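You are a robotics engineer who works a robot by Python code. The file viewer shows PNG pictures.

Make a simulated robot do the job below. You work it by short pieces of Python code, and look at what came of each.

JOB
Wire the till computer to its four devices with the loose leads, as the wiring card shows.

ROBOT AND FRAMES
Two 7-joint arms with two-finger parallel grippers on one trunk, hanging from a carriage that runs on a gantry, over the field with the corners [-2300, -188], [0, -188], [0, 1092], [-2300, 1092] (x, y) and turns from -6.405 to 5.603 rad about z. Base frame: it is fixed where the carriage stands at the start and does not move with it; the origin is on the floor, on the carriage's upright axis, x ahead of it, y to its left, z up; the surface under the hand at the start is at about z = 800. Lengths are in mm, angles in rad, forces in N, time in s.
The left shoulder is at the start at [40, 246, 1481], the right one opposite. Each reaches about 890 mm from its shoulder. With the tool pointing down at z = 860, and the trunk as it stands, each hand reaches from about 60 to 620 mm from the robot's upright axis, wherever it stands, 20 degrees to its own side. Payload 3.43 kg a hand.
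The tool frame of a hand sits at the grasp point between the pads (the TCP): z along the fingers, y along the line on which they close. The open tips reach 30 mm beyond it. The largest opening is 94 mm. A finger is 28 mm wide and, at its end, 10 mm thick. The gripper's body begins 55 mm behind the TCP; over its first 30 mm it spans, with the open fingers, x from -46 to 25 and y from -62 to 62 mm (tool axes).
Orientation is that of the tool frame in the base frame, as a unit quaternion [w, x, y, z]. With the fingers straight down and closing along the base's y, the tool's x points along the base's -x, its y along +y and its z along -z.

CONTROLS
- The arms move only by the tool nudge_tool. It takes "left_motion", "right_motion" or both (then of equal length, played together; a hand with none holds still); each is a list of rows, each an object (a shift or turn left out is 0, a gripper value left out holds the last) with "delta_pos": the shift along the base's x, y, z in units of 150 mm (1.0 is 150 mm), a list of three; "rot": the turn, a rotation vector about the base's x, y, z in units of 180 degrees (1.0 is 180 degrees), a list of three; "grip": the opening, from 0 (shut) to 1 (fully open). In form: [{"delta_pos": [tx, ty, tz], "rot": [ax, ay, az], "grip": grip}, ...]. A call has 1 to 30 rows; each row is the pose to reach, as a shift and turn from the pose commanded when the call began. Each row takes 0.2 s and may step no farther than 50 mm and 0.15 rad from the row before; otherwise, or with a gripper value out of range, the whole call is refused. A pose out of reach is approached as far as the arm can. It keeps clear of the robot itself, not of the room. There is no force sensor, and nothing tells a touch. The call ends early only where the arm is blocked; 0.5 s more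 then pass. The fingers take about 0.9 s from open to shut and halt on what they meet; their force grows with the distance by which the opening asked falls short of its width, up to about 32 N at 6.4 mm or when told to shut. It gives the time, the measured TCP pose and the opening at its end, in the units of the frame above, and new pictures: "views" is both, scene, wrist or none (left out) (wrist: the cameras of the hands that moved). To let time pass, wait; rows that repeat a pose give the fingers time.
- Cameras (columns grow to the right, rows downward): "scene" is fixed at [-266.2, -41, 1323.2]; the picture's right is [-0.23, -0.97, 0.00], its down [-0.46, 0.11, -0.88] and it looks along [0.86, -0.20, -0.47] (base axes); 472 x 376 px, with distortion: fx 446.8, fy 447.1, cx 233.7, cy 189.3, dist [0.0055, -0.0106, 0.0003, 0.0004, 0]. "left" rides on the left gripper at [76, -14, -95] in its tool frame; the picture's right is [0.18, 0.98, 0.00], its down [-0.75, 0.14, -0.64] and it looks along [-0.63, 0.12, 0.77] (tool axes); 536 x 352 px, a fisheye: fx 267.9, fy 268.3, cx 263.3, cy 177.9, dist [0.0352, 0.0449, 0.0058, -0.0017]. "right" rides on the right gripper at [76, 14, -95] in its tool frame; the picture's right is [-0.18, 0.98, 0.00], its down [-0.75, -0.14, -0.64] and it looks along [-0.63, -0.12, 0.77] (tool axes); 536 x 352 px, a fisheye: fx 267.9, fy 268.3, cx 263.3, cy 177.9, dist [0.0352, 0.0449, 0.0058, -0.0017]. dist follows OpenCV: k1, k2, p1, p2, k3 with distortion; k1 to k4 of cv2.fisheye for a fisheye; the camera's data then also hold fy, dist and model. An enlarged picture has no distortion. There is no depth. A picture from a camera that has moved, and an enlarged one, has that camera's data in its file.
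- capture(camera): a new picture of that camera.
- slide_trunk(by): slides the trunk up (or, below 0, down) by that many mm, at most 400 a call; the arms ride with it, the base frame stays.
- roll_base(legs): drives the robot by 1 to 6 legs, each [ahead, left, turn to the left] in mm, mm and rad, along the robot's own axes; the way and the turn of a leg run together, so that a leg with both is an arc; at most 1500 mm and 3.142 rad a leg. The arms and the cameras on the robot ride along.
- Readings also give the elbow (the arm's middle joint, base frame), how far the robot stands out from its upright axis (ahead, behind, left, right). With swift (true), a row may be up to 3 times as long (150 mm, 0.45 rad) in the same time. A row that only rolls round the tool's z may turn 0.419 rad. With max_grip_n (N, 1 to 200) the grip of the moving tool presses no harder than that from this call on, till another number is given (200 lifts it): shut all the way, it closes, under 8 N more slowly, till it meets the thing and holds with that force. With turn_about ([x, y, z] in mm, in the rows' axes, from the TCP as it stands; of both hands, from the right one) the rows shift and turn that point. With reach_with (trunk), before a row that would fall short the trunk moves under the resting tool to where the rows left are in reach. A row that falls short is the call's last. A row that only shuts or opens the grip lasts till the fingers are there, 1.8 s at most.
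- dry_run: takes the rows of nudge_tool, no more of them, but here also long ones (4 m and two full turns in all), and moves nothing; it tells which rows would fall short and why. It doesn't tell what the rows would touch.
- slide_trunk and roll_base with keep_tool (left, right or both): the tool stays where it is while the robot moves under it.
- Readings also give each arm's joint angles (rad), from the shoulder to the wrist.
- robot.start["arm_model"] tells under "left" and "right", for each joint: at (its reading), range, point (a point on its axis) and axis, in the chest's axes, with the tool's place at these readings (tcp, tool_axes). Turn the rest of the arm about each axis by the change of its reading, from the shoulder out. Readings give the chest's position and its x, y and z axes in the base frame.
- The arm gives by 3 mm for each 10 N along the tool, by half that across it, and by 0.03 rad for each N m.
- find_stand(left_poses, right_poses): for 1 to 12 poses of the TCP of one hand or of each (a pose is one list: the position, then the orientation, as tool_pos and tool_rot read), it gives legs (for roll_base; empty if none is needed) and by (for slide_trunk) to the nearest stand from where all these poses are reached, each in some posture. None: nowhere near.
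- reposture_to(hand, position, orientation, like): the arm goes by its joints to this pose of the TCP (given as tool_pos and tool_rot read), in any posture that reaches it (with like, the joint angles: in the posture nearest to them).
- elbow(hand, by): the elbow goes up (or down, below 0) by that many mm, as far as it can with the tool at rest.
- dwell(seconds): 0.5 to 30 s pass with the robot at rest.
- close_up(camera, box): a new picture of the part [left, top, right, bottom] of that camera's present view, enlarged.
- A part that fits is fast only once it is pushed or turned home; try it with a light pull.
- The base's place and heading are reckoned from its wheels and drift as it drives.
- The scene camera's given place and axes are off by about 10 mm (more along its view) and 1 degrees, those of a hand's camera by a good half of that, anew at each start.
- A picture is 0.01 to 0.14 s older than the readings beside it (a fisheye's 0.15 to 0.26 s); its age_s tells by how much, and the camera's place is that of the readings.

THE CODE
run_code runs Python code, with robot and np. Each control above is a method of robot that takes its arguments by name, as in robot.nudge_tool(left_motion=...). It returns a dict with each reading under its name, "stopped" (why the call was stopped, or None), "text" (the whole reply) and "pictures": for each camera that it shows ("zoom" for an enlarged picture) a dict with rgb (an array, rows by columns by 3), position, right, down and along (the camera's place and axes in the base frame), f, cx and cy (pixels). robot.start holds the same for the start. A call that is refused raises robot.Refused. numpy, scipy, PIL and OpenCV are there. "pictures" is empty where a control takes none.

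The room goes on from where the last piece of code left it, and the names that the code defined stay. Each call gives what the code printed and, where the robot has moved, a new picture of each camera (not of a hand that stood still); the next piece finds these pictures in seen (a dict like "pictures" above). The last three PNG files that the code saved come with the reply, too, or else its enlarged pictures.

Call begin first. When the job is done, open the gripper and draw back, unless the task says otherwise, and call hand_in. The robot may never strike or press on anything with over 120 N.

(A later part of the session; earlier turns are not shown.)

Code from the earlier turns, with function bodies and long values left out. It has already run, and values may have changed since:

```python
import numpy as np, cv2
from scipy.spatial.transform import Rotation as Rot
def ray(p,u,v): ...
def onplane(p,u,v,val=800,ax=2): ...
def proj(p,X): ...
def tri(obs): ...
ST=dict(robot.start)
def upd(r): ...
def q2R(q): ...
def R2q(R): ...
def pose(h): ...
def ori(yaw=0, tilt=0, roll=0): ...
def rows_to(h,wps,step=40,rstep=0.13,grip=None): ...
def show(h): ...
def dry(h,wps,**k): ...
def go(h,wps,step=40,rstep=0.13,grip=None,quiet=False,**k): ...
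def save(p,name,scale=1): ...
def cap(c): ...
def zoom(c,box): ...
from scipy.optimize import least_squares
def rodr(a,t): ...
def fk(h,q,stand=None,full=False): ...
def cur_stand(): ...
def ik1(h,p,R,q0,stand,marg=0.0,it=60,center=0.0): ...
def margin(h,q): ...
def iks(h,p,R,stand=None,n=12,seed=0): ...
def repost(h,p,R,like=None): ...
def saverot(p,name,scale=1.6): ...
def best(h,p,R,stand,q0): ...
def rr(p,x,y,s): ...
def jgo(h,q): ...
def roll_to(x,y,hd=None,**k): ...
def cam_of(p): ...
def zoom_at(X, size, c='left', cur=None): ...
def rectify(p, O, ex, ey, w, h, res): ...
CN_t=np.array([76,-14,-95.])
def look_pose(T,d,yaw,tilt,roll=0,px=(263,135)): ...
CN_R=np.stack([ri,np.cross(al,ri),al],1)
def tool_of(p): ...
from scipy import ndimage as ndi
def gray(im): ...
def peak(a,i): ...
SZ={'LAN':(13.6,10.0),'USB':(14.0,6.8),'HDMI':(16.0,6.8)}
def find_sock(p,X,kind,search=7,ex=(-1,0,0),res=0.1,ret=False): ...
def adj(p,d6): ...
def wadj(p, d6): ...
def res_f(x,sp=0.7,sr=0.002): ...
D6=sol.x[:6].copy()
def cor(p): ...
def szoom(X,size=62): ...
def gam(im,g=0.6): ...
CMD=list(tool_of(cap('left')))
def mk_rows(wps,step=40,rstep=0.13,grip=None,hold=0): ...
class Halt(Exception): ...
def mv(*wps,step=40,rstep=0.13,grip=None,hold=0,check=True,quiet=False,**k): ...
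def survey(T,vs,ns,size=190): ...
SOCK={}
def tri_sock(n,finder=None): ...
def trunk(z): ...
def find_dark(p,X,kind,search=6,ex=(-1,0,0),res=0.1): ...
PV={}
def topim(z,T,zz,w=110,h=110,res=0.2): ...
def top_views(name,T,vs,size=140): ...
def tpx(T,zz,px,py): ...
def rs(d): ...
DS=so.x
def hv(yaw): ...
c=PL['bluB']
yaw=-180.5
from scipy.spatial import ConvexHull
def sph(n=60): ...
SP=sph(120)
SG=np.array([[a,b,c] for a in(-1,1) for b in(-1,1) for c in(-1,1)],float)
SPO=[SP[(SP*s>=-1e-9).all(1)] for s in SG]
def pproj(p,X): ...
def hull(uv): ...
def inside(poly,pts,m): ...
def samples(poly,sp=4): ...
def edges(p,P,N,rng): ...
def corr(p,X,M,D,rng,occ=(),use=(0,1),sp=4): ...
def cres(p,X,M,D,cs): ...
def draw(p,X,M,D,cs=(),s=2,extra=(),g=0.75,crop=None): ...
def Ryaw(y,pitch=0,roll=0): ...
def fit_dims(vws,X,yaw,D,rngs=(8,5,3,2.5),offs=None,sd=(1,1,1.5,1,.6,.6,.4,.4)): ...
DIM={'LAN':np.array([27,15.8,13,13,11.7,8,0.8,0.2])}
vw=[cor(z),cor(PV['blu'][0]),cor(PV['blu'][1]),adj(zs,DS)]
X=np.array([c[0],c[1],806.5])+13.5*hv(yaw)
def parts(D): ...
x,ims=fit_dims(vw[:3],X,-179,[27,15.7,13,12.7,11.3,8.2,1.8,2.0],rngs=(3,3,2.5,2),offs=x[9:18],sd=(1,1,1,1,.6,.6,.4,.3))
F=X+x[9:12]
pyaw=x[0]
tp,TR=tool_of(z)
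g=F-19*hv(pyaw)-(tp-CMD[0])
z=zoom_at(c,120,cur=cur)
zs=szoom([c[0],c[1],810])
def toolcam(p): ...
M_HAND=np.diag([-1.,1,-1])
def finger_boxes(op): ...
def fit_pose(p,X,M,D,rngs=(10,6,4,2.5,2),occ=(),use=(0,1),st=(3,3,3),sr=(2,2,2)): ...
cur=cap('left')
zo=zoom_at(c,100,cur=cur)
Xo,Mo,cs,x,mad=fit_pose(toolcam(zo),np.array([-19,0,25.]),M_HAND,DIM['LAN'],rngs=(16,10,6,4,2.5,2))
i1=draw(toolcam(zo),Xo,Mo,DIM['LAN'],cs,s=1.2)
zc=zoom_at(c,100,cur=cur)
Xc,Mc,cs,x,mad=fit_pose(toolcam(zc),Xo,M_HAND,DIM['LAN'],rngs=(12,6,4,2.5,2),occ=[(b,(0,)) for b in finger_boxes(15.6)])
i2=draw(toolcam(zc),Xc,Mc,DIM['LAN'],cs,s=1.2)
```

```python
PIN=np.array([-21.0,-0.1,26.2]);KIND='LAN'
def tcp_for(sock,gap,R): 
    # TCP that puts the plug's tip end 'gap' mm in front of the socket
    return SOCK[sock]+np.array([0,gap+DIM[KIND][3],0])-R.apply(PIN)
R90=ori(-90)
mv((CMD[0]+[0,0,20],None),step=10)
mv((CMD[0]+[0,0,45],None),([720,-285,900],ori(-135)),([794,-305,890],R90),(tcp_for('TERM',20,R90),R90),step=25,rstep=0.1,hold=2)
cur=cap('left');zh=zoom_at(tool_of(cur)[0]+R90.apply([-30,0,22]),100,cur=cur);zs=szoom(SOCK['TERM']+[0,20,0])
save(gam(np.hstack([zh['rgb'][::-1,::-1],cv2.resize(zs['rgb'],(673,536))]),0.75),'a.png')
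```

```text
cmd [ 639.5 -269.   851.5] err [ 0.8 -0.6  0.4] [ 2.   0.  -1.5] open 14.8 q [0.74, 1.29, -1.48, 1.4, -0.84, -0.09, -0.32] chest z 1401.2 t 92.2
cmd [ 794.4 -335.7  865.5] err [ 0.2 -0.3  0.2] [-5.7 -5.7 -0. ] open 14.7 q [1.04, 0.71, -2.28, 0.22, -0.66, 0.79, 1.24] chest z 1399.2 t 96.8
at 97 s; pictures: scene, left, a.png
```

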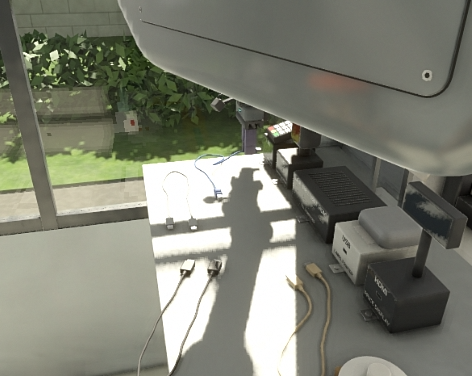

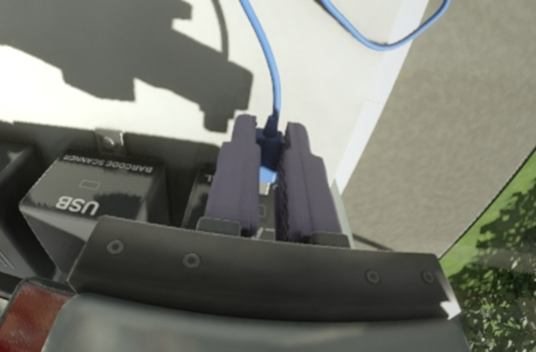

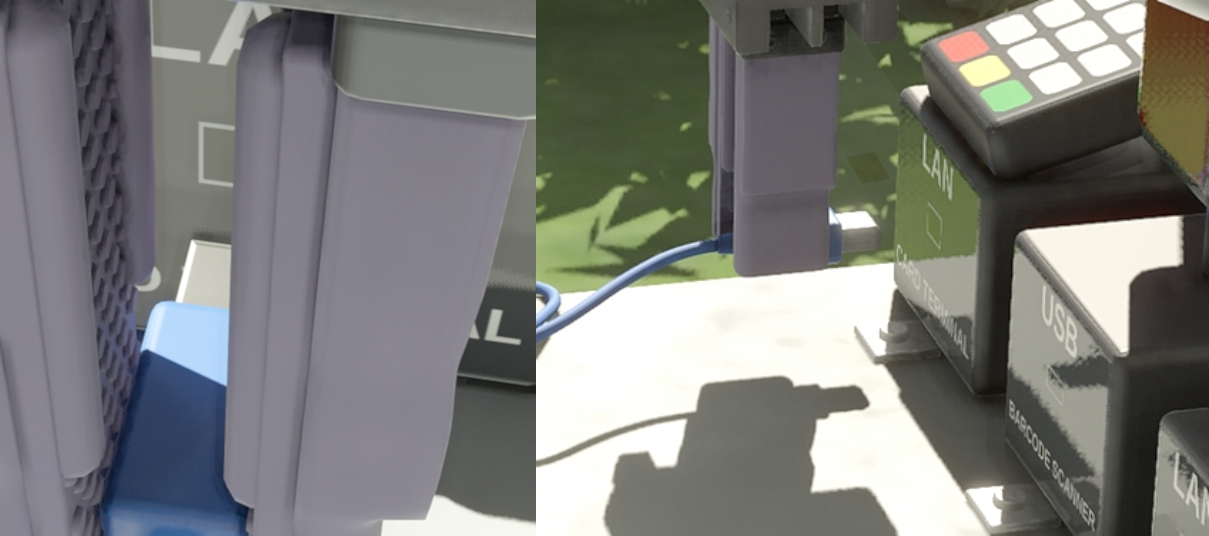

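```python
mv((CMD[0]+[0,20,10],None))
roll_to(-0.5,-187,np.radians(-77),keep_tool='left')
show('left');print(pose('left')[0]-CMD[0],(pose('left')[1]*CMD[1].inv()).as_rotvec()*1000)
for p in (tcp_for('TERM',-14,R90),):
    print(best('left',p,R90,cur_stand(),ST['left_joint angles']))
```

```text
cmd [ 794.4 -315.7  875.5] err [ 1.1  0.8 -1.5] [-5.7 -5.7 -0. ] open 14.7 q [1.09, 0.83, -2.09, 0.38, -0.81, 0.6, 1.06] chest z 1402.5 t 98.2
None [-2.7, -186.5, -1.346] [0.0, -185.2, 1401.0, -1.345]
left pos [ 795.  -314.7  874.3] x [0.0, 1.0, -0.003] z [0.003, -0.003, -1.0] open 14.7 q [0.92, 1.22, -1.81, 0.74, -0.78, 0.42, 1.07] elb [574.5, -210.7, 1306.6] t 100.2
[ 0.6  1.  -1.2] [-2.8 -2.8 -0. ]
(array([ 0.9,  1. , -1.9,  0.4, -0.8,  0.6,  1. ]), np.float64(0.36786732229504254))
at 100 s; pictures: scene, right, left
```

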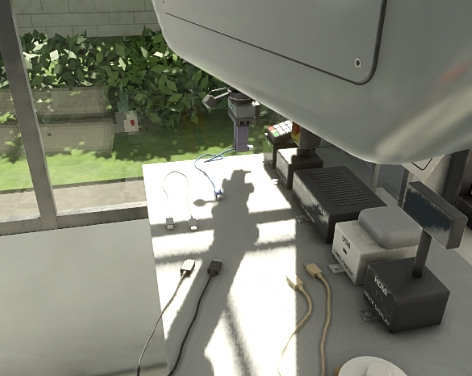

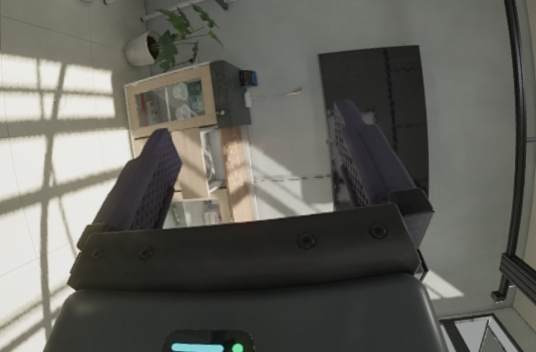

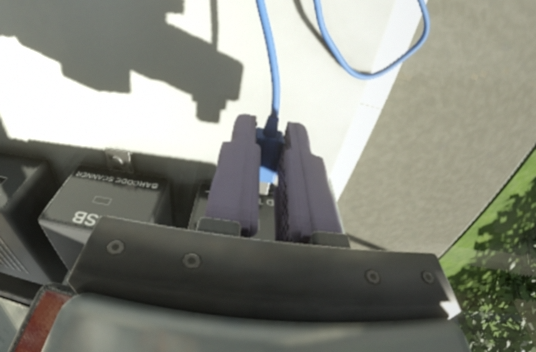

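```python
r=upd(robot.slide_trunk(by=-10,keep_tool='left'));print(r['stopped'],ST['chest position'],pose('left')[0]-CMD[0])
def shift(p,d):
    q=dict(p);q['position']=p['position']+d;return q
def sock_rect(X,kind):
    w,h=SZ[kind];return [X+np.array([a*w/2,0,b*h/2]) for a,b in((-1,-1),(1,-1),(1,1),(-1,1))]
def find_part(p,X,kind,search=5,res=0.05,dark=False,useb=True,L=4.0):
    # +x side line with the top and bottom lines next to it
    w,h=SZ[kind];ex=np.array([-1.,0,0]);ey=np.array([0,0,1.])
    if dark: w,h=13.2,5.7
    g=gray(rectify(p,X,ex,ey,w+2*search+4,h+2*search+4,res));ny,nx=g.shape;gs=ndi.gaussian_filter(g,2)
    if dark:
        tx=np.maximum(-ndi.gaussian_filter(g,3,order=(0,1)),0);gy=ndi.gaussian_filter(g,3,order=(1,0));tt=np.maximum(-gy,0);tb=np.maximum(gy,0)
    else:
        tx=ndi.gaussian_filter(np.minimum(cv2.morphologyEx(gs,cv2.MORPH_TOPHAT,np.ones((1,27),np.uint8)),50),4)
        tt=tb=ndi.gaussian_filter(np.minimum(cv2.morphologyEx(gs,cv2.MORPH_TOPHAT,np.ones((27,1),np.uint8)),50),4)
    a,b,l=int(round(w/2/res)),int(round(h/2/res)),int(L/res)
    vx=ndi.uniform_filter1d(tx,int(1.3*b),0);ht=ndi.uniform_filter1d(tt,l-10,1);hb=ndi.uniform_filter1d(tb,l-10,1);o=a-l//2-5
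    sc=np.roll(vx,a,1)*np.roll(np.roll(ht,b,0),o,1)
    if useb: sc=sc*np.roll(np.roll(hb,-b,0),o,1)
    m=np.zeros_like(sc);m[b+20:-b-20,a+20:-a-20]=1
    j,i=np.unravel_index(np.argmax(sc*m),sc.shape)
    def f(prof,c): 
        k=c-8+np.argmax(prof[c-8:c+9]);return peak(prof,k)
    x0=f(vx[j],i-a);y0=f(ht[:,i-o],j-b);y1=f(hb[:,i-o],j+b) if useb else y0+h/res
    return np.array(X,float)+ex*(x0+w/2/res-(nx-1)/2)*res-ey*((y0+y1)/2-(ny-1)/2)*res,(y1-y0)*res
SS={}   # per socket: shift of the scene camera that puts the socket at its nominal place
def scene_ref(n,kind,zs):
    p=adj(zs,DS);C,wh,sc=(find_dark if n=='PRN' else find_sock)(p,SOCK[n],kind,search=4);SS[n]=SOCK[n]-C;print('scene ref',n,SS[n],np.round(wh,1),round(float(sc),1))
def inhand(zh,X0,M0=None,rngs=(8,5,3,2.5,2)):
    D=DIM[KIND];W=D[1]
    occ=[(b,(0,)) for b in finger_boxes(W)]+[(np.array([[x,y,zz] for x in(-14,14) for y in(-W/2+3.6,-W/2-10) for zz in(-40,14)]),(0,1))]
    return fit_pose(toolcam(zh),X0,M_HAND if M0 is None else M0,D,rngs=rngs,occ=occ,st=(1,1,1),sr=(.3,1,.3))
def align(n,useb=True,hs=5,srng=(8,5,3,2),guess=None):
    global zh,zs
    D=DIM[KIND];cur=cap('left');tp,TR=tool_of(cur)
    zh=zoom_at(tp+TR.apply(PIN+[-6,0,-6]),90,cur=cur);zs=szoom(SOCK[n]+[0,20,0])
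    if n not in SS: scene_ref(n,KIND,zs)
    Xh,Mh,cs,x,mad=inhand(zh,PIN,MIN)
    ph=cor(zh);C,hh=find_part(ph,SOCK[n]+OFF,KIND,search=hs,dark=(n=='PRN'),useb=useb);ph=shift(ph,SOCK[n]-C)
    Xw=tp+TR.apply(Xh)+SOCK[n]-C;Mw=TR.as_matrix()@Mh
    tip=Xw+Mw[:,0]*D[3]-SOCK[n]
    print('in hand',Xh,x[3:],'| socket seen off by',C-SOCK[n],'h',round(hh,2));print('hand cam: tip - socket',np.round(tip,2).tolist(),'plug axis',np.round(Mw[:,0],3).tolist())
    i1=draw(ph,Xw,Mw,D,cs,s=1.3,extra=[sock_rect(SOCK[n],KIND)])
    ps=shift(adj(zs,DS),SS[n]);occ=[(b@TR.as_matrix().T+Xw-TR.apply(Xh),(0,1)) for b in finger_boxes(D[1])]
    Xs,Ms,cs2,x2,mad=fit_pose(ps,Xw+(0 if guess is None else np.array(guess)),Mw,D,rngs=srng,occ=occ,st=(5,0.02,5),sr=(.1,.5,.1))
    tip2=Xs+Ms[:,0]*D[3]-SOCK[n];d=SOCK[n]+tip-ph['position']
    print('scene cam: tip - socket',np.round(tip2,2).tolist(),'| hand-cam z at that gap',round(tip[2]+(tip2[1]-tip[1])*d[2]/d[1],2))
    i2=draw(ps,Xs,Ms,D,cs2,s=5,extra=[sock_rect(SOCK[n],KIND)],crop=(i1.shape[0],SOCK[n]+[0,14,0]))
    save(np.hstack([i1[::-1,::-1],i2]),'a.png');return tip,tip2
OFF=np.zeros(3);MIN=M_HAND
mv((tcp_for('TERM',14,R90),R90),step=15,hold=2)
align('TERM',hs=7,srng=(14,8,5,3,2))
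```

```text
None [0.0, -184.2, 1395.0] [0.4 2.2 0.1]
cmd [ 794.4 -341.7  865.5] err [-1.6  2.2  0.3] [-2.8 -2.8 -0. ] open 14.7 q [0.94, 1.13, -1.81, 0.62, -0.82, 0.44, 1.05] chest z 1395.0 t 102.8
scene ref TERM [-1.1  0.   0.5] [14.1  9.8] 11.5
in hand [-21.1  -0.5  26. ] [-2.6 -0.7  0.1] | socket seen off by [-1.4  0.   1.9] h 9.5
hand cam: tip - socket [-0.81, 13.12, -1.88] plug axis [-0.0, -1.0, 0.012]
scene cam: tip - socket [-0.74, 14.41, -0.24] | hand-cam z at that gap -0.46
at 103 s; pictures: scene, right, left, a.png
```

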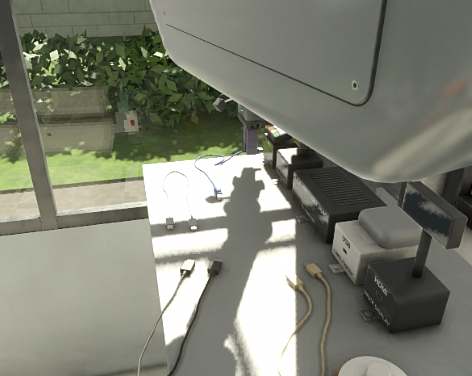

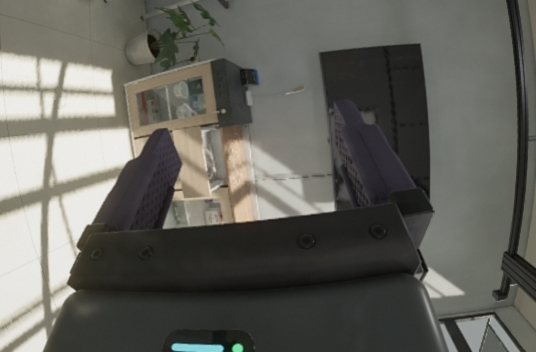

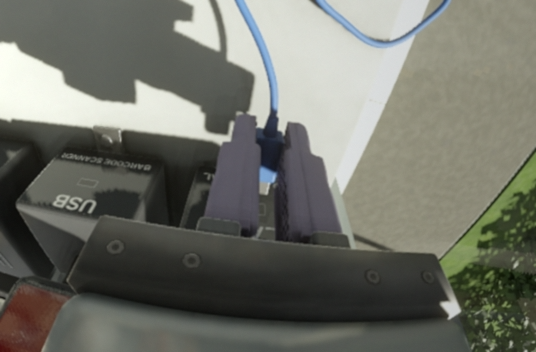

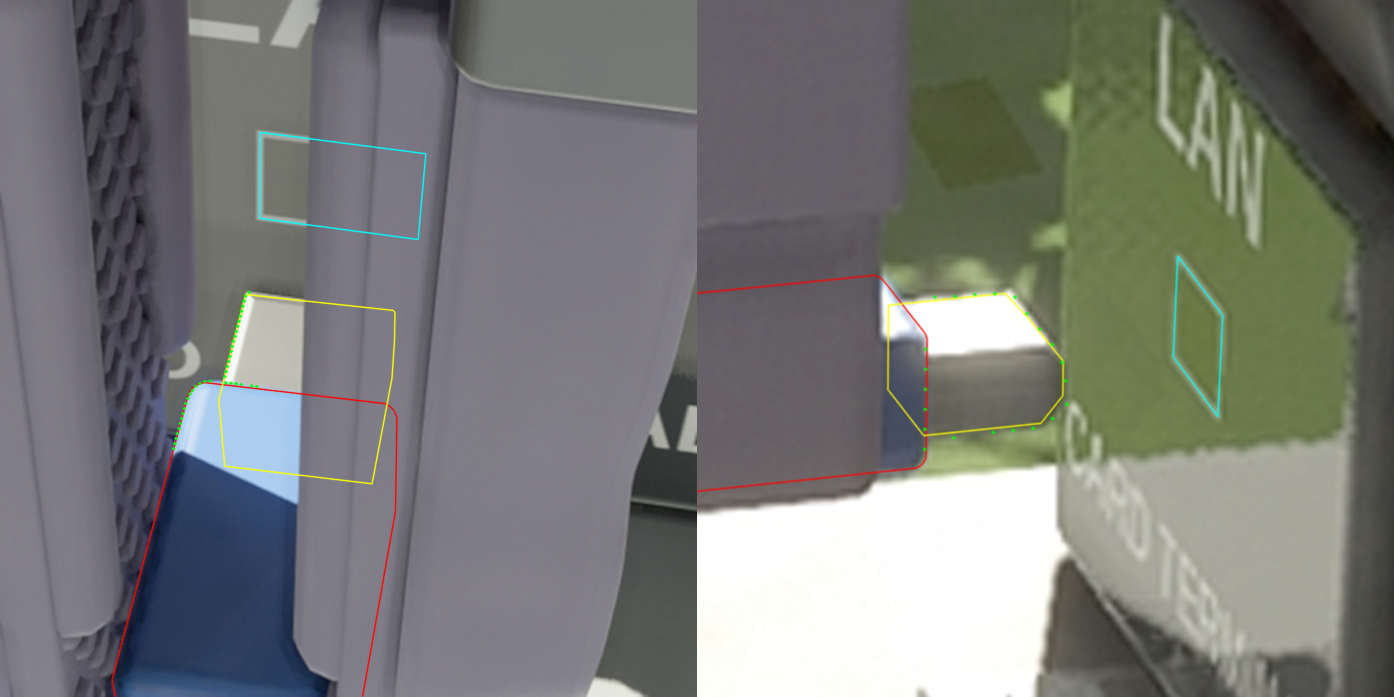

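```python
def inhand(zh,X0,M0=None,rngs=(8,5,3,2.5,2)):
    D=DIM[KIND];W=D[1]
    occ=[(b,(0,)) for b in finger_boxes(W)]+[(np.array([[x,y,zz] for x in(-14,14) for y in(-W/2+2.6,-W/2-10) for zz in(-40,14)]),(0,1))]
    return fit_pose(toolcam(zh),X0,M_HAND if M0 is None else M0,D,rngs=rngs,occ=occ,st=(.7,1,.7),sr=(.08,.7,.2))
mv((CMD[0]+[0.7,-9,0.3],None),step=4,hold=2)
align('TERM',hs=4,useb=False)
```

```text
cmd [ 795.1 -350.7  865.8] err [-0.8  1.7 -0.1] [-2.8 -2.8 -0. ] open 14.7 q [0.95, 1.1, -1.82, 0.59, -0.83, 0.46, 1.04] chest z 1395.0 t 103.8
in hand [-21.1  -0.4  25.9] [ 0.  -0.5 -0.1] | socket seen off by [-0.3  0.  -0.9] h 9.8
hand cam: tip - socket [-1.58, 6.08, 0.79] plug axis [-0.004, -1.0, 0.01]
scene cam: tip - socket [-1.58, 5.84, -0.04] | hand-cam z at that gap 0.52
at 104 s; pictures: scene, left, a.png
```

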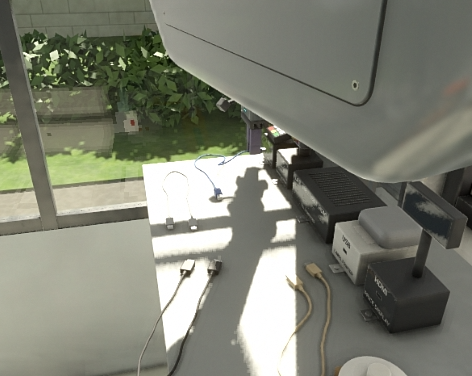

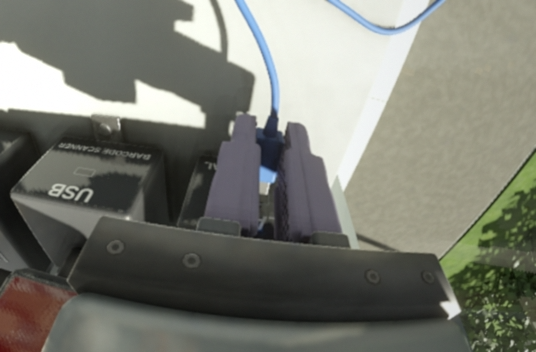

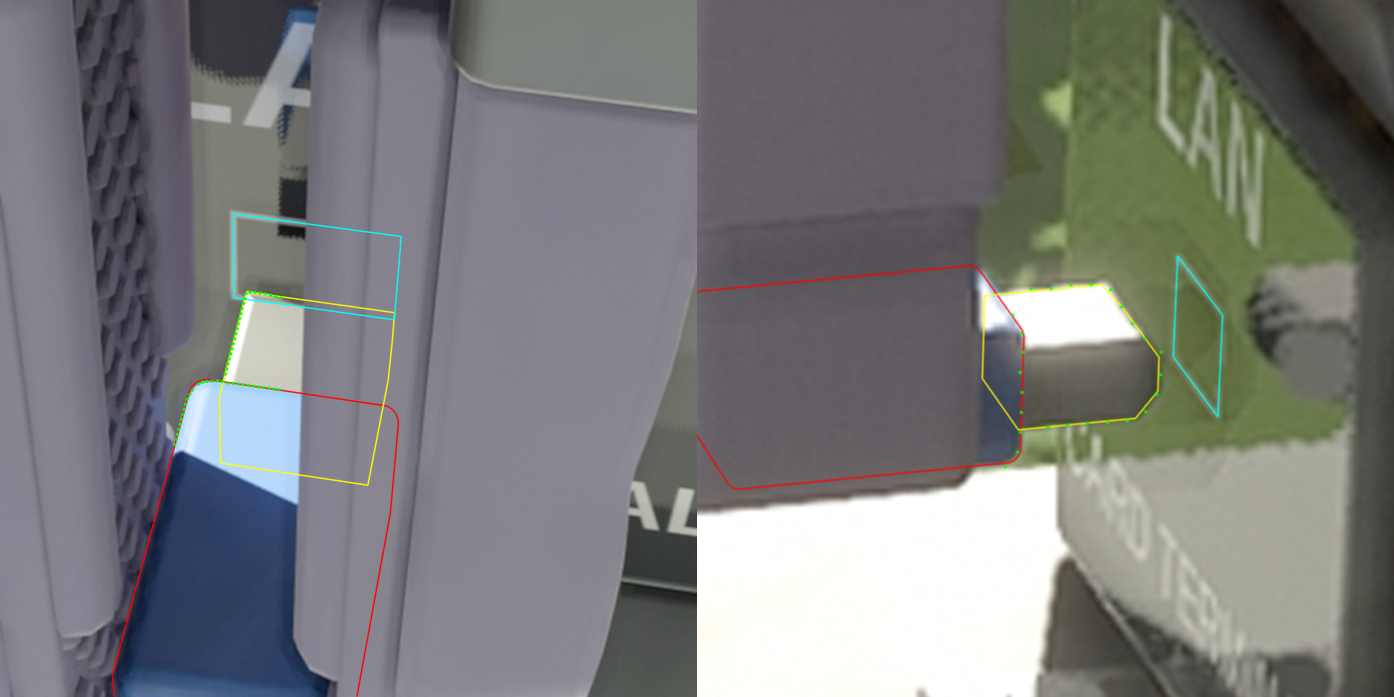

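```python
mv((CMD[0]+[1.5,-2,-0.1],None),step=4,hold=2)
align('TERM',hs=4,useb=False)
```

```text
cmd [ 796.6 -352.7  865.7] err [-0.8  1.2 -0.5] [-2.8 -2.8 -0. ] open 14.7 q [0.95, 1.08, -1.83, 0.55, -0.83, 0.48, 1.04] chest z 1395.0 t 104.5
in hand [-21.2  -0.3  26.3] [0.  1.6 0.3] | socket seen off by [-0.2  0.   2.5] h 9.8
hand cam: tip - socket [0.69, 2.11, -2.46] plug axis [0.002, -1.0, -0.027]
scene cam: tip - socket [0.69, 3.85, -0.44] | hand-cam z at that gap -0.53
at 105 s; pictures: scene, a.png
```

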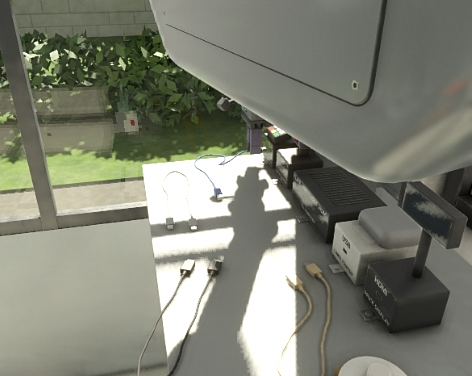

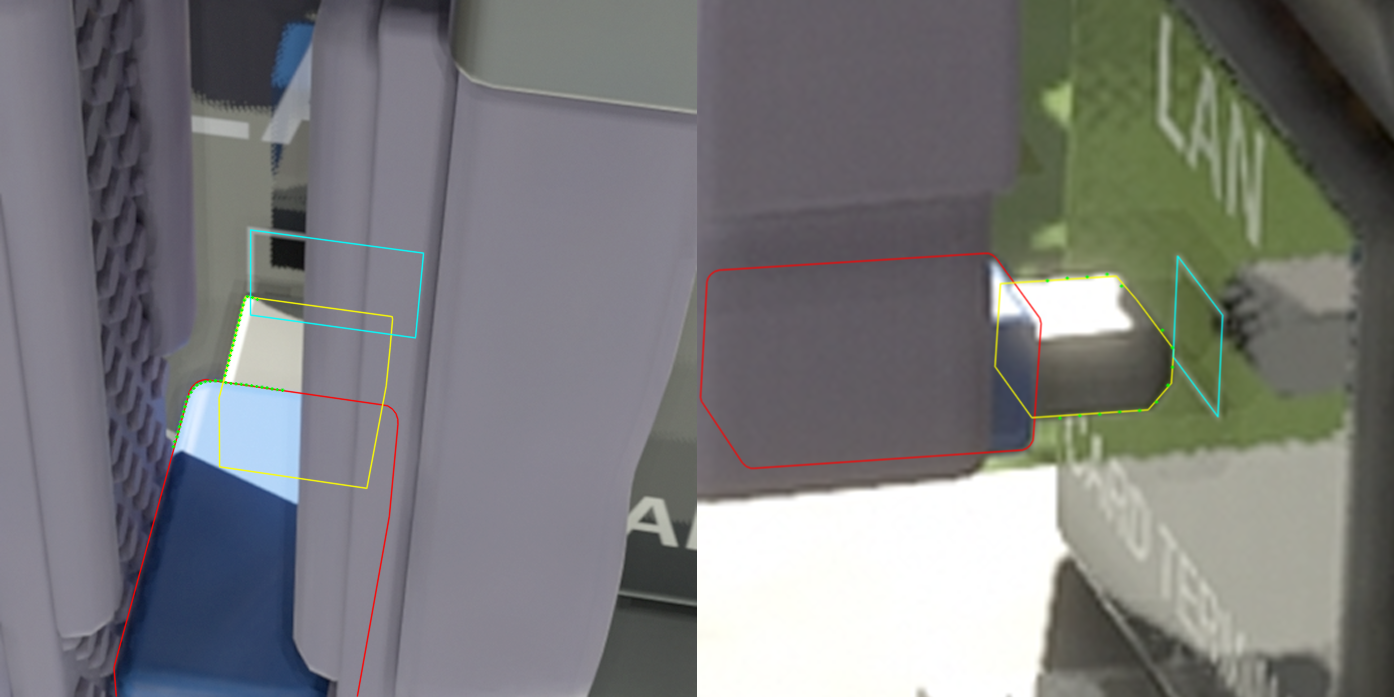

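```python
def align(n,useb=True,hs=5,srng=(8,5,3,2),guess=None,pic=True):
    global zh,zs,LAST
    D=DIM[KIND];cur=cap('left');tp,TR=tool_of(cur)
    zh=zoom_at(tp+TR.apply(PIN+[-6,0,-6]),90,cur=cur);zs=szoom(SOCK[n]+[0,20,0])
    if n not in SS: scene_ref(n,KIND,zs)
    Xh,Mh,cs,x,mad=inhand(zh,PIN,MIN)
    ps=shift(adj(zs,DS),SS[n]);Mw=TR.as_matrix()@Mh
    C,hh=find_part(cor(zh),SOCK[n]+OFF,KIND,search=hs,dark=(n=='PRN'),useb=useb);dc=SOCK[n]-C
    w=SZ[KIND][0];E=SOCK[n]+[w/2,0,0]
    Xs=None
    for it in range(2):
        ph=shift(cor(zh),dc);Xw=tp+TR.apply(Xh)+dc
        occ=[(b@TR.as_matrix().T+Xw-TR.apply(Xh),(0,1)) for b in finger_boxes(D[1])]
        X0=Xw+(0 if guess is None else np.array(guess)) if Xs is None else np.r_[Xw[0],Xs[1:]]
        Xs,Ms,cs2,x2,mad=fit_pose(ps,X0,Mw,D,rngs=srng if it==0 else (3,2),occ=occ,st=(5,0.02,5),sr=(.1,.5,.1))
        d=E-ph['position'];dc=dc+d/d[1]*(Xs[1]-Xw[1])   # slide the hand camera along its ray to the scene's gap
    ph=shift(cor(zh),dc);Xw=tp+TR.apply(Xh)+dc
    tip=Xw+Mw[:,0]*D[3]-SOCK[n];tip2=Xs+Ms[:,0]*D[3]-SOCK[n]
    print('in hand',Xh,x[3:],'| frame shift',dc,'h',round(hh,2),'axis',np.round(Mw[:,0],3).tolist())
    print('tip-socket hand',np.round(tip,2).tolist(),'scene',np.round(tip2,2).tolist())
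    if pic:
        i1=draw(ph,Xw,Mw,D,cs,s=1.1,extra=[sock_rect(SOCK[n],KIND)])
        i2=draw(ps,Xs,Ms,D,cs2,s=4,extra=[sock_rect(SOCK[n],KIND)],crop=(i1.shape[0],SOCK[n]+[0,14,0]))
        save(np.hstack([i1[::-1,::-1],i2]),'a.png')
    LAST=np.array([tip[0],tip2[1],(tip[2]+tip2[2])/2]);return LAST
def peek(n,name='a.png'):
    global zh,zs
    cur=cap('left');tp,TR=tool_of(cur)
    zh=zoom_at(tp+TR.apply(PIN+[-6,0,-6]),90,cur=cur);zs=szoom(SOCK[n]+[0,20,0])
    ps=shift(adj(zs,DS),SS[n]);u,v=pproj(ps,np.array([SOCK[n]+[0,14,0]]))[0]
    i2=cv2.getRectSubPix(cv2.resize(zs['rgb'],None,fx=3,fy=3,interpolation=cv2.INTER_CUBIC),(536,536),(float(u*3),float(v*3)))
    im=gam(np.hstack([zh['rgb'][::-1,::-1],i2]),0.7)
    if name: save(im,name)
    Xh,Mh,cs,x,mad=inhand(zh,PIN,MIN);print('in hand',Xh,x[3:]);return im
mv((CMD[0]+[-0.3,-7,0.4],None),step=1.5,hold=2)
im=peek('TERM')
```

```text
cmd [ 796.3 -359.7  866.1] err [-1.7  1.2 -1.7] [-2.8 -2.8 -0. ] open 14.7 q [0.96, 1.06, -1.84, 0.52, -0.83, 0.49, 1.04] chest z 1395.0 t 106.0
in hand [-21.1  -0.4  25.9] [ 0.  -0.7 -0.3]
at 106 s; pictures: scene, left, a.png
```

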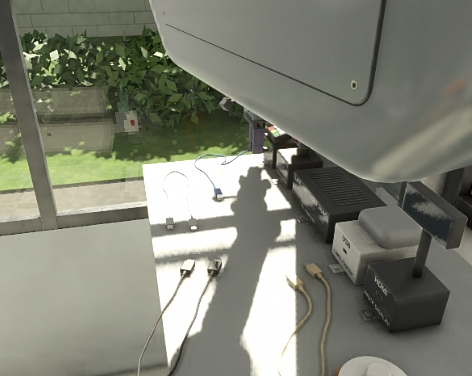

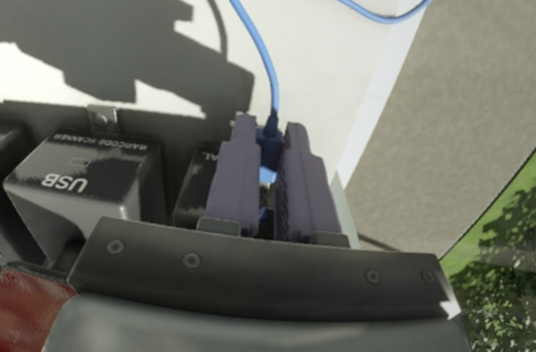

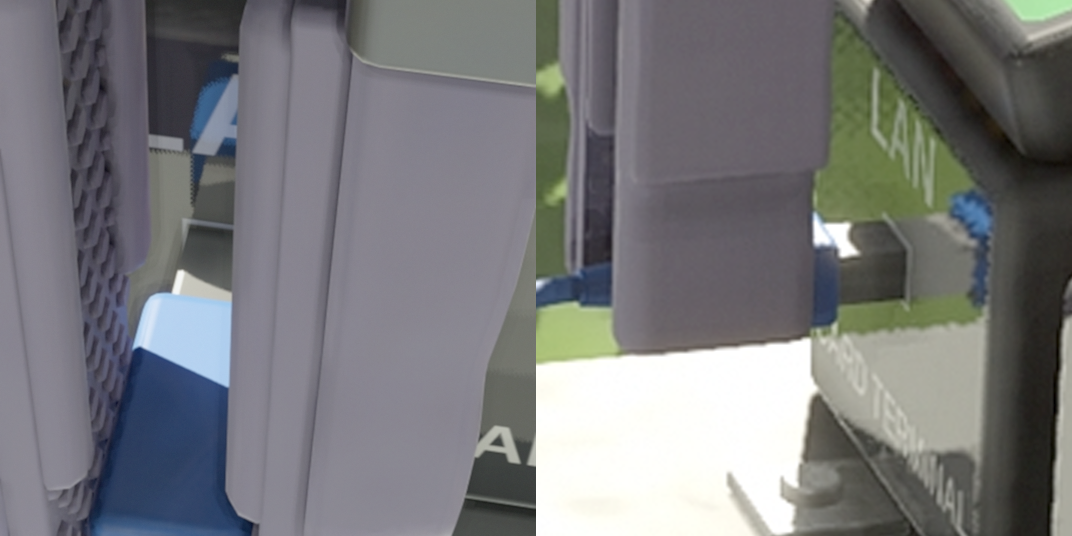

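```python
def body_gap(n,g0,held=True,zs_=None):
    # gap between the plug body's front and the device face, from the scene camera
    p=shift(adj(zs_ or zs,DS),SS[n]);D=DIM[KIND];best_=[]
    gs=np.arange(g0-4,g0+4,0.1);zz=np.linspace(-D[2]/2+2,D[2]/2-2,9)
    X=np.array([[SOCK[n]+[-D[1]/2+0.9,g+0.2,z_] for z_ in zz] for g in gs]);uv=pproj(p,X.reshape(-1,3)).reshape(len(gs),9,2).astype(np.float32)
    pr=cv2.remap(p['rgb'].astype(np.float32),uv[...,0],uv[...,1],cv2.INTER_CUBIC).mean(1);gr=np.linalg.norm(np.gradient(pr,axis=0),axis=1)
    return round(float(gs[np.argmax(gr)]),1)
print('gap before',body_gap('TERM',10))
mv((CMD[0]+[0,-7,0],None),step=1.5,hold=2)
i1=peek('TERM',None);print('gap',body_gap('TERM',3))
mv((CMD[0]+[0,-4,0],None),step=1,hold=2)
i2=peek('TERM',None);print('gap',body_gap('TERM',1))
save(np.vstack([i1,i2]),'a.png')
```

```text
gap before 10.7
cmd [ 796.3 -366.7  866.1] err [-1.2  3.9  0.4] [ 5.7  0.  -0. ] open 14.7 q [0.98, 1.04, -1.88, 0.5, -0.84, 0.5, 1.05] chest z 1390.8 t 107.5
in hand [-21.   -0.4  26.1] [ 0.  -1.  -0.3]
gap 0.2
cmd [ 796.3 -370.7  866.1] err [-1.4  6.8  0.9] [ 9.9 -1.4  1.4] open 14.7 q [0.99, 1.03, -1.88, 0.49, -0.85, 0.51, 1.05] chest z 1390.7 t 108.8
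in hand [-20.6  -0.3  26.4] [-0.   0.1 -0.1]
gap 0.2
at 109 s; pictures: scene, left, a.png
```

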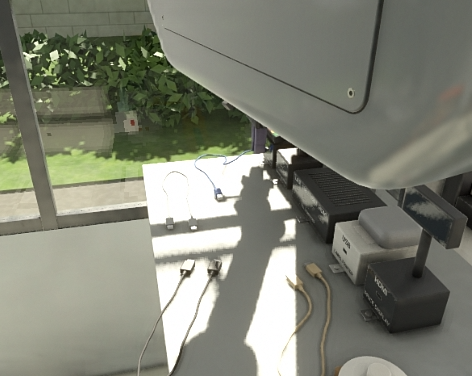

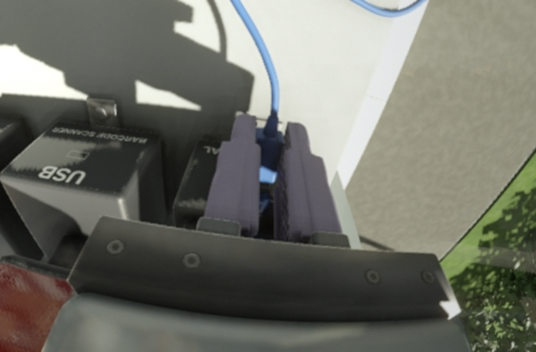

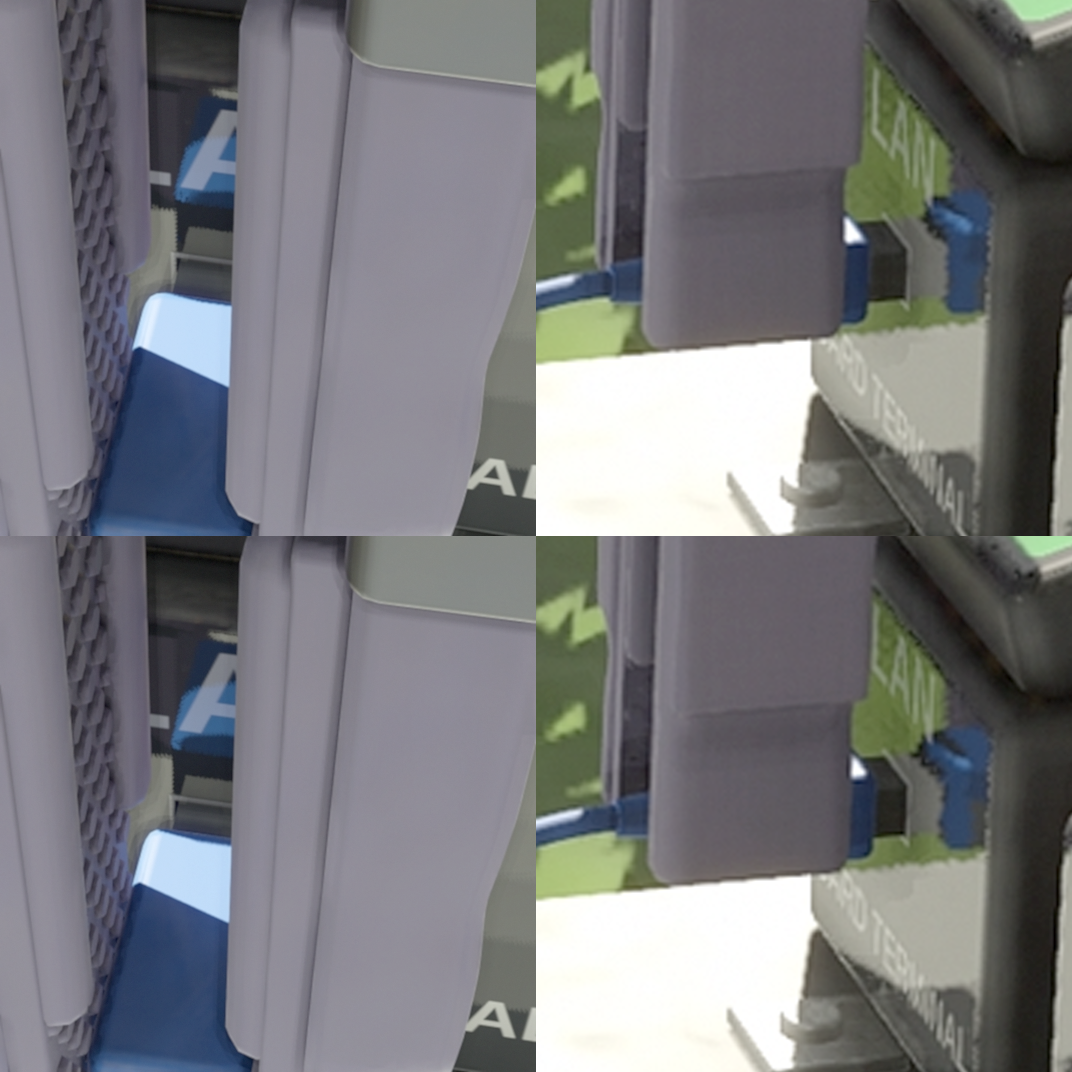

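```python
def body_gap(n,lo=1.5,hi=13,zs_=None):
    p=shift(adj(zs_ or zs,DS),SS[n]);D=DIM[KIND]
    gs=np.arange(lo,hi,0.05);zz=np.linspace(-D[2]/2+2,D[2]/2-2,9)
    X=np.array([[SOCK[n]+[-D[1]/2+0.9,g+0.2,z_] for z_ in zz] for g in gs]);uv=pproj(p,X.reshape(-1,3)).reshape(len(gs),9,2).astype(np.float32)
    pr=cv2.remap(p['rgb'].astype(np.float32),uv[...,0],uv[...,1],cv2.INTER_CUBIC).mean(1);gr=np.linalg.norm(ndi.gaussian_filter1d(pr,3,axis=0,order=1),axis=1)
    pk=[i for i in range(1,len(gs)-1) if gr[i]>gr[i-1] and gr[i]>=gr[i+1]];pk=sorted(pk,key=lambda i:-gr[i])[:3]
    return [(round(float(gs[i]),2),round(float(gr[i]),1)) for i in pk]
print(body_gap('TERM'))
mv((CMD[0]+[0,-2,0],None),step=1,hold=3)
i2=peek('TERM');print('gap',body_gap('TERM'))
```

```text
[(8.85, 2.2), (5.3, 1.6), (4.6, 1.1)]
cmd [ 796.3 -372.7  866.1] err [-1.4  8.4 -0.3] [14.1  2.8 -0. ] open 14.7 q [0.99, 1.02, -1.9, 0.47, -0.85, 0.52, 1.05] chest z 1391.0 t 109.9
in hand [-21.3  -0.3  26.2] [0.  0.4 0.2]
gap [(8.25, 2.2), (4.7, 1.8), (10.6, 0.8)]
at 110 s; pictures: scene, a.png
```

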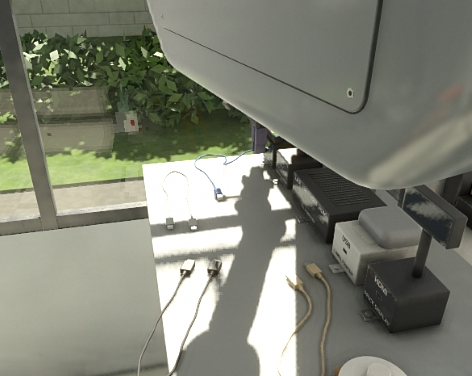

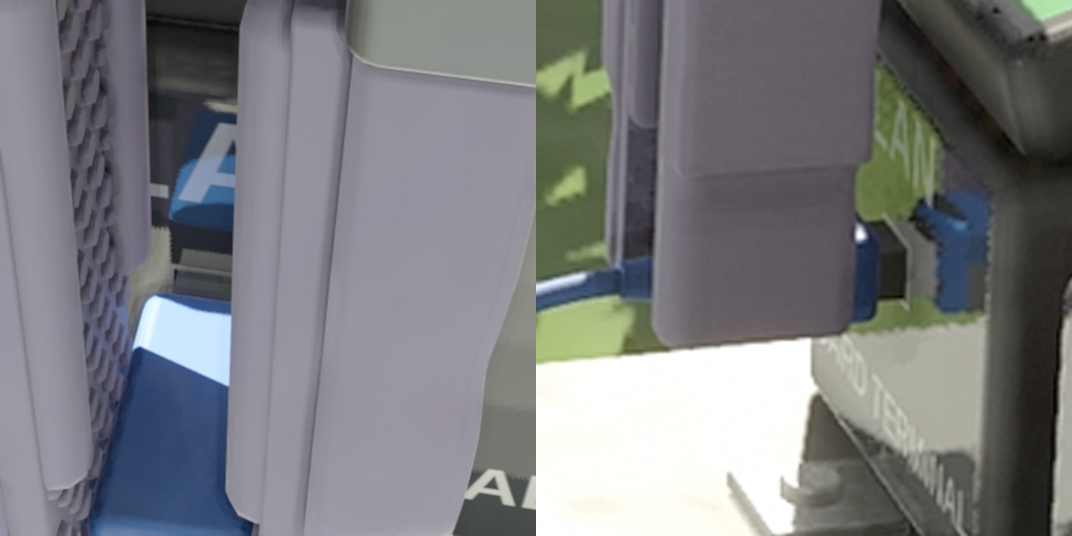

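```python
ims=[]
for dy in (4,3,3):
    mv((CMD[0]+[0,dy,0],None),step=1,hold=2)
    im=peek('TERM',None);print('gap',body_gap('TERM'));ims.append(np.vstack([im[150:400,100:400],im[150:400,700:1000]]))
save(np.hstack(ims),'a.png',1.3)
```

```text
cmd [ 796.3 -368.7  866.1] err [-1.5  4.5 -0.5] [ 7.1 -1.4 -2.8] open 14.7 q [0.98, 1.03, -1.88, 0.49, -0.84, 0.51, 1.04] chest z 1392.0 t 111.2
in hand [-21.2  -0.4  26.2] [0.  1.2 0.2]
gap [(8.2, 2.1), (4.65, 1.8), (10.2, 0.7)]
cmd [ 796.3 -365.7  866.1] err [-1.8  1.6 -0.5] [ 2.8 -5.7  2.8] open 14.7 q [0.98, 1.05, -1.86, 0.52, -0.84, 0.48, 1.05] chest z 1391.9 t 112.3
in hand [-21.2  -0.3  26.2] [0.  1.2 0.2]
gap [(8.1, 2.1), (4.6, 1.8), (5.25, 0.9)]
cmd [ 796.3 -362.7  866.1] err [-1.6 -1.2 -0.8] [-7.1 -4.2 -0. ] open 14.7 q [0.98, 1.06, -1.85, 0.53, -0.84, 0.48, 1.05] chest z 1390.5 t 113.4
in hand [-21.3  -0.4  26.2] [0.  0.9 0.2]
gap [(8.2, 1.9), (4.65, 1.7), (5.3, 0.9)]
at 113 s; pictures: scene, a.png
```

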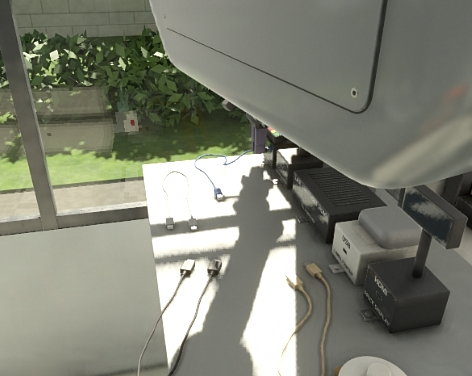

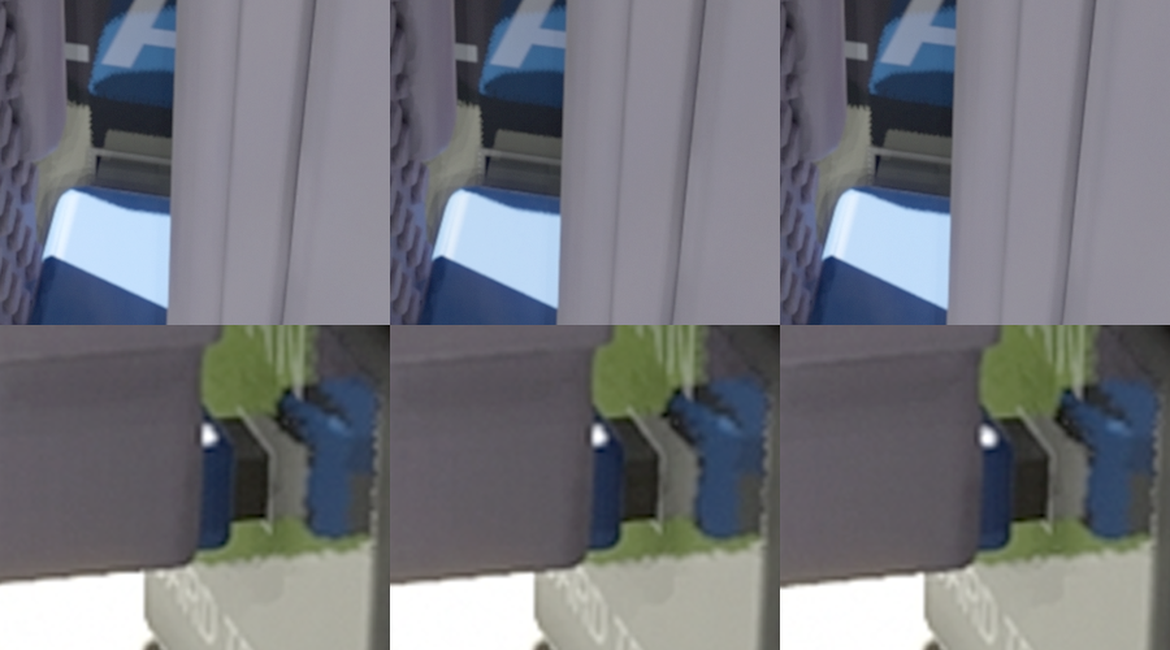

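```python
mv((CMD[0]+[0,-2.7,0],None),step=1,hold=2)
cur=cap('left');za=zoom_at(SOCK['SCAN'],110,cur=cur);zb=zoom_at(SOCK['TERM'],90,cur=cur)
print(tool_of(za)[0],tool_of(zb)[0],(tool_of(za)[1]*R90.inv()).as_rotvec()*1000)
Ca,wh,sc=find_sock(cor(za),SOCK['SCAN'],'USB');Cb,_=find_part(cor(zb),SOCK['TERM'],'LAN',useb=False,search=4)
print(Ca-SOCK['SCAN'],wh,Cb-SOCK['TERM'])
pa=onplane(cor(za),*proj(cor(za),Ca)[0],839.4);pb=onplane(cor(zb),*proj(cor(zb),Cb)[0],839.4);print(pa,pb,'row heading deg',np.degrees(np.arctan2(pb[1]-pa[1],pb[0]-pa[0])))
save(gam(np.hstack([rectify(cor(za),SOCK['SCAN'],[-1,0,0],[0,0,1],80,70,0.15),rectify(cor(zb),SOCK['TERM'],[-1,0,0],[0,0,1],40,70,0.15)])),'a.png')
```

```text
cmd [ 796.3 -365.4  866.1] err [-1.6  1.4 -0.7] [-1.4 -1.4 -2.8] open 14.7 q [0.98, 1.05, -1.86, 0.51, -0.84, 0.5, 1.04] chest z 1390.6 t 114.5
[ 793.9 -365.   865.8] [ 793.9 -365.   865.8] [ 0.1 -1.5 -2.4]
[0.5 0.  1.7] (np.float64(13.608825692534447), np.float64(6.1860256642103195)) [0.2 0.  1.7]
[ 677.4 -390.8  839.4] [ 794.7 -390.8  839.4] row heading deg 0.009941724615388205
at 115 s; pictures: scene, a.png
```

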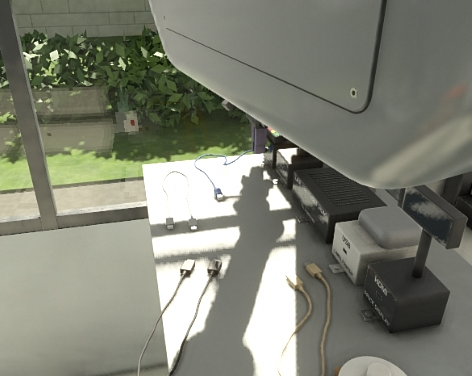

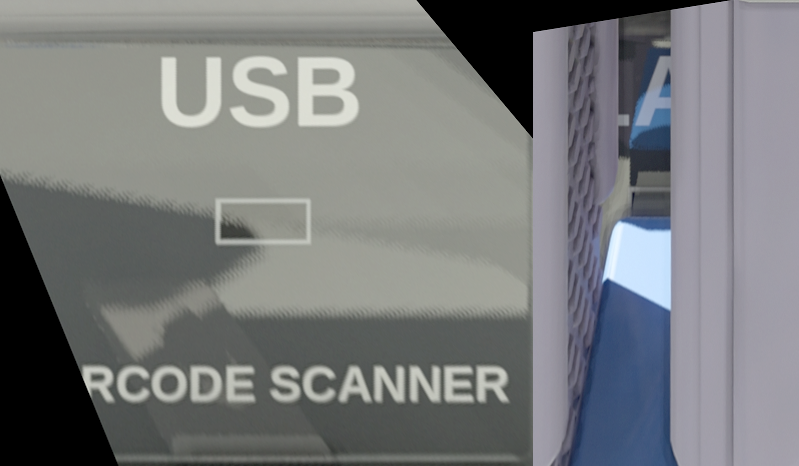

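```python
P0=CMD[0].copy();ims=[]
def pushpose(P0,R0,d,pitch):
    Rn=Rot.from_rotvec([pitch,0,0])*R0
    return P0+R0.apply(PIN)-Rn.apply(PIN)+[0,-d,0],Rn
for d in (7,9,11):
    mv(pushpose(P0,R90,d,-0.0018*d),step=1,hold=2)
    im=peek('TERM',None);print('gap',body_gap('TERM',lo=0.5));ims.append(np.vstack([im[150:400,100:400],im[150:400,700:1000]]))
save(np.hstack(ims),'a.png',1.3)
```

```text
cmd [ 796.3 -372.   865.8] err [-1.5  7.9 -0.4] [ 9.8 -0.  -0. ] open 14.7 q [0.98, 1.04, -1.87, 0.49, -0.84, 0.51, 1.04] chest z 1391.8 t 116.4
in hand [-20.8  -0.4  26.2] [-0.  -0.9 -0.1]
gap [(8.0, 2.0), (4.45, 1.6), (0.65, 0.9)]
cmd [ 796.3 -373.9  865.7] err [-1.5  9.5 -0.4] [13.4  2.8 -0. ] open 14.7 q [0.98, 1.03, -1.87, 0.48, -0.84, 0.51, 1.04] chest z 1391.8 t 117.3
in hand [-21.   -0.4  26.3] [0.  4.4 0.8]
gap [(7.75, 2.2), (4.25, 2.0), (0.65, 1.0)]
cmd [ 796.3 -375.8  865.7] err [-1.7  7.5 -0.3] [17.  -2.8  2.9] open 14.7 q [0.98, 1.03, -1.87, 0.48, -0.84, 0.51, 1.04] chest z 1391.7 t 118.4
in hand [-21.3  -0.1  26. ] [-0.   0.   3.2]
gap [(4.1, 3.1), (0.7, 1.7), (5.4, 0.6)]
at 118 s; pictures: scene, left, a.png
```

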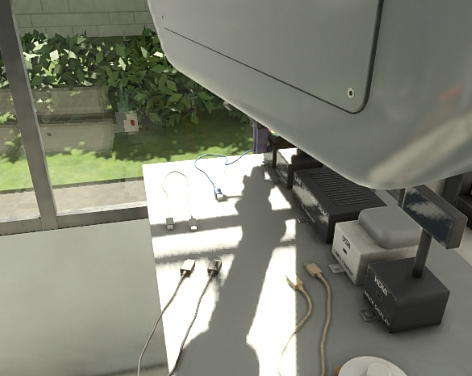

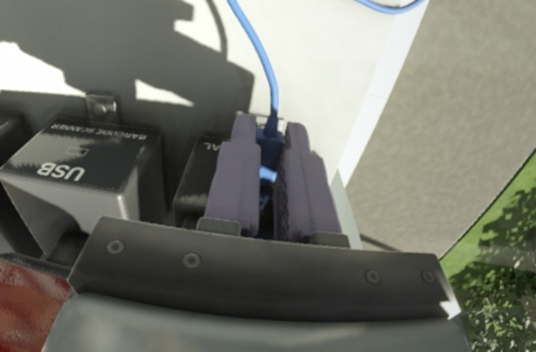

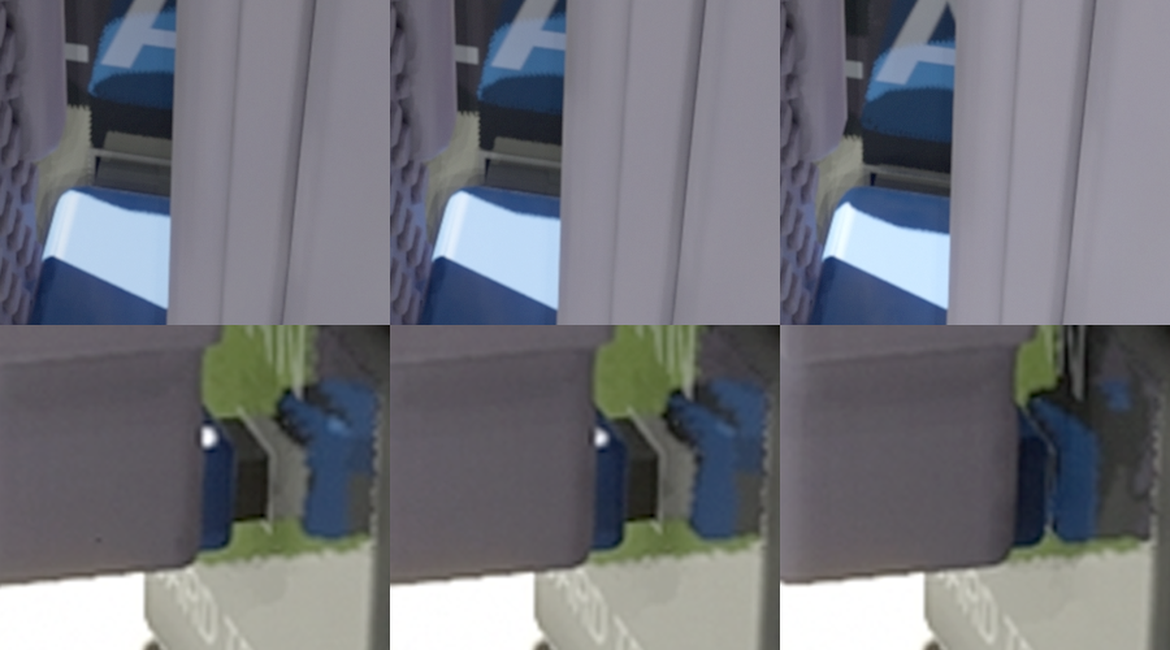

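```python
ims=[]
for d,pt in ((13,-0.018),(4.5,0),(2,0.004)):
    mv(pushpose(P0,R90,d,pt),step=1.5,hold=2)
    im=peek('TERM',None);print('gap',body_gap('TERM',lo=-1));ims.append(np.vstack([im[150:400,100:400],im[150:400,700:1000]]))
save(np.hstack(ims),'a.png',1.3)
```

```text
cmd [ 796.3 -377.9  865.7] err [-1.7  9.1 -0.3] [18.   0.   2.8] open 14.7 q [0.98, 1.02, -1.88, 0.46, -0.84, 0.52, 1.04] chest z 1391.8 t 119.2
in hand [-20.8  -0.6  26.4] [ 0.   5.8 -0.9]
gap [(0.05, 3.1), (3.55, 2.8), (-0.65, 1.4)]
cmd [ 796.3 -369.9  866.1] err [-1.7  1.1 -0.7] [-1.4 -1.4  2.8] open 14.7 q [0.98, 1.03, -1.87, 0.48, -0.85, 0.51, 1.04] chest z 1391.0 t 120.9
in hand [-21.2  -0.5  25.6] [-0.  -3.3  1.2]
gap [(0.05, 3.2), (3.5, 2.8), (-0.65, 1.4)]
cmd [ 796.3 -367.5  866.2] err [-1.8 -1.1 -1. ] [-11.1  -1.4   2.8] open 14.7 q [0.98, 1.04, -1.85, 0.49, -0.84, 0.5, 1.04] chest z 1392.0 t 121.8
in hand [-20.7  -0.6  26.4] [-0.   6.5 -0.5]
gap [(0.05, 3.1), (3.55, 2.9), (-0.6, 1.4)]
at 122 s; pictures: scene, a.png
```

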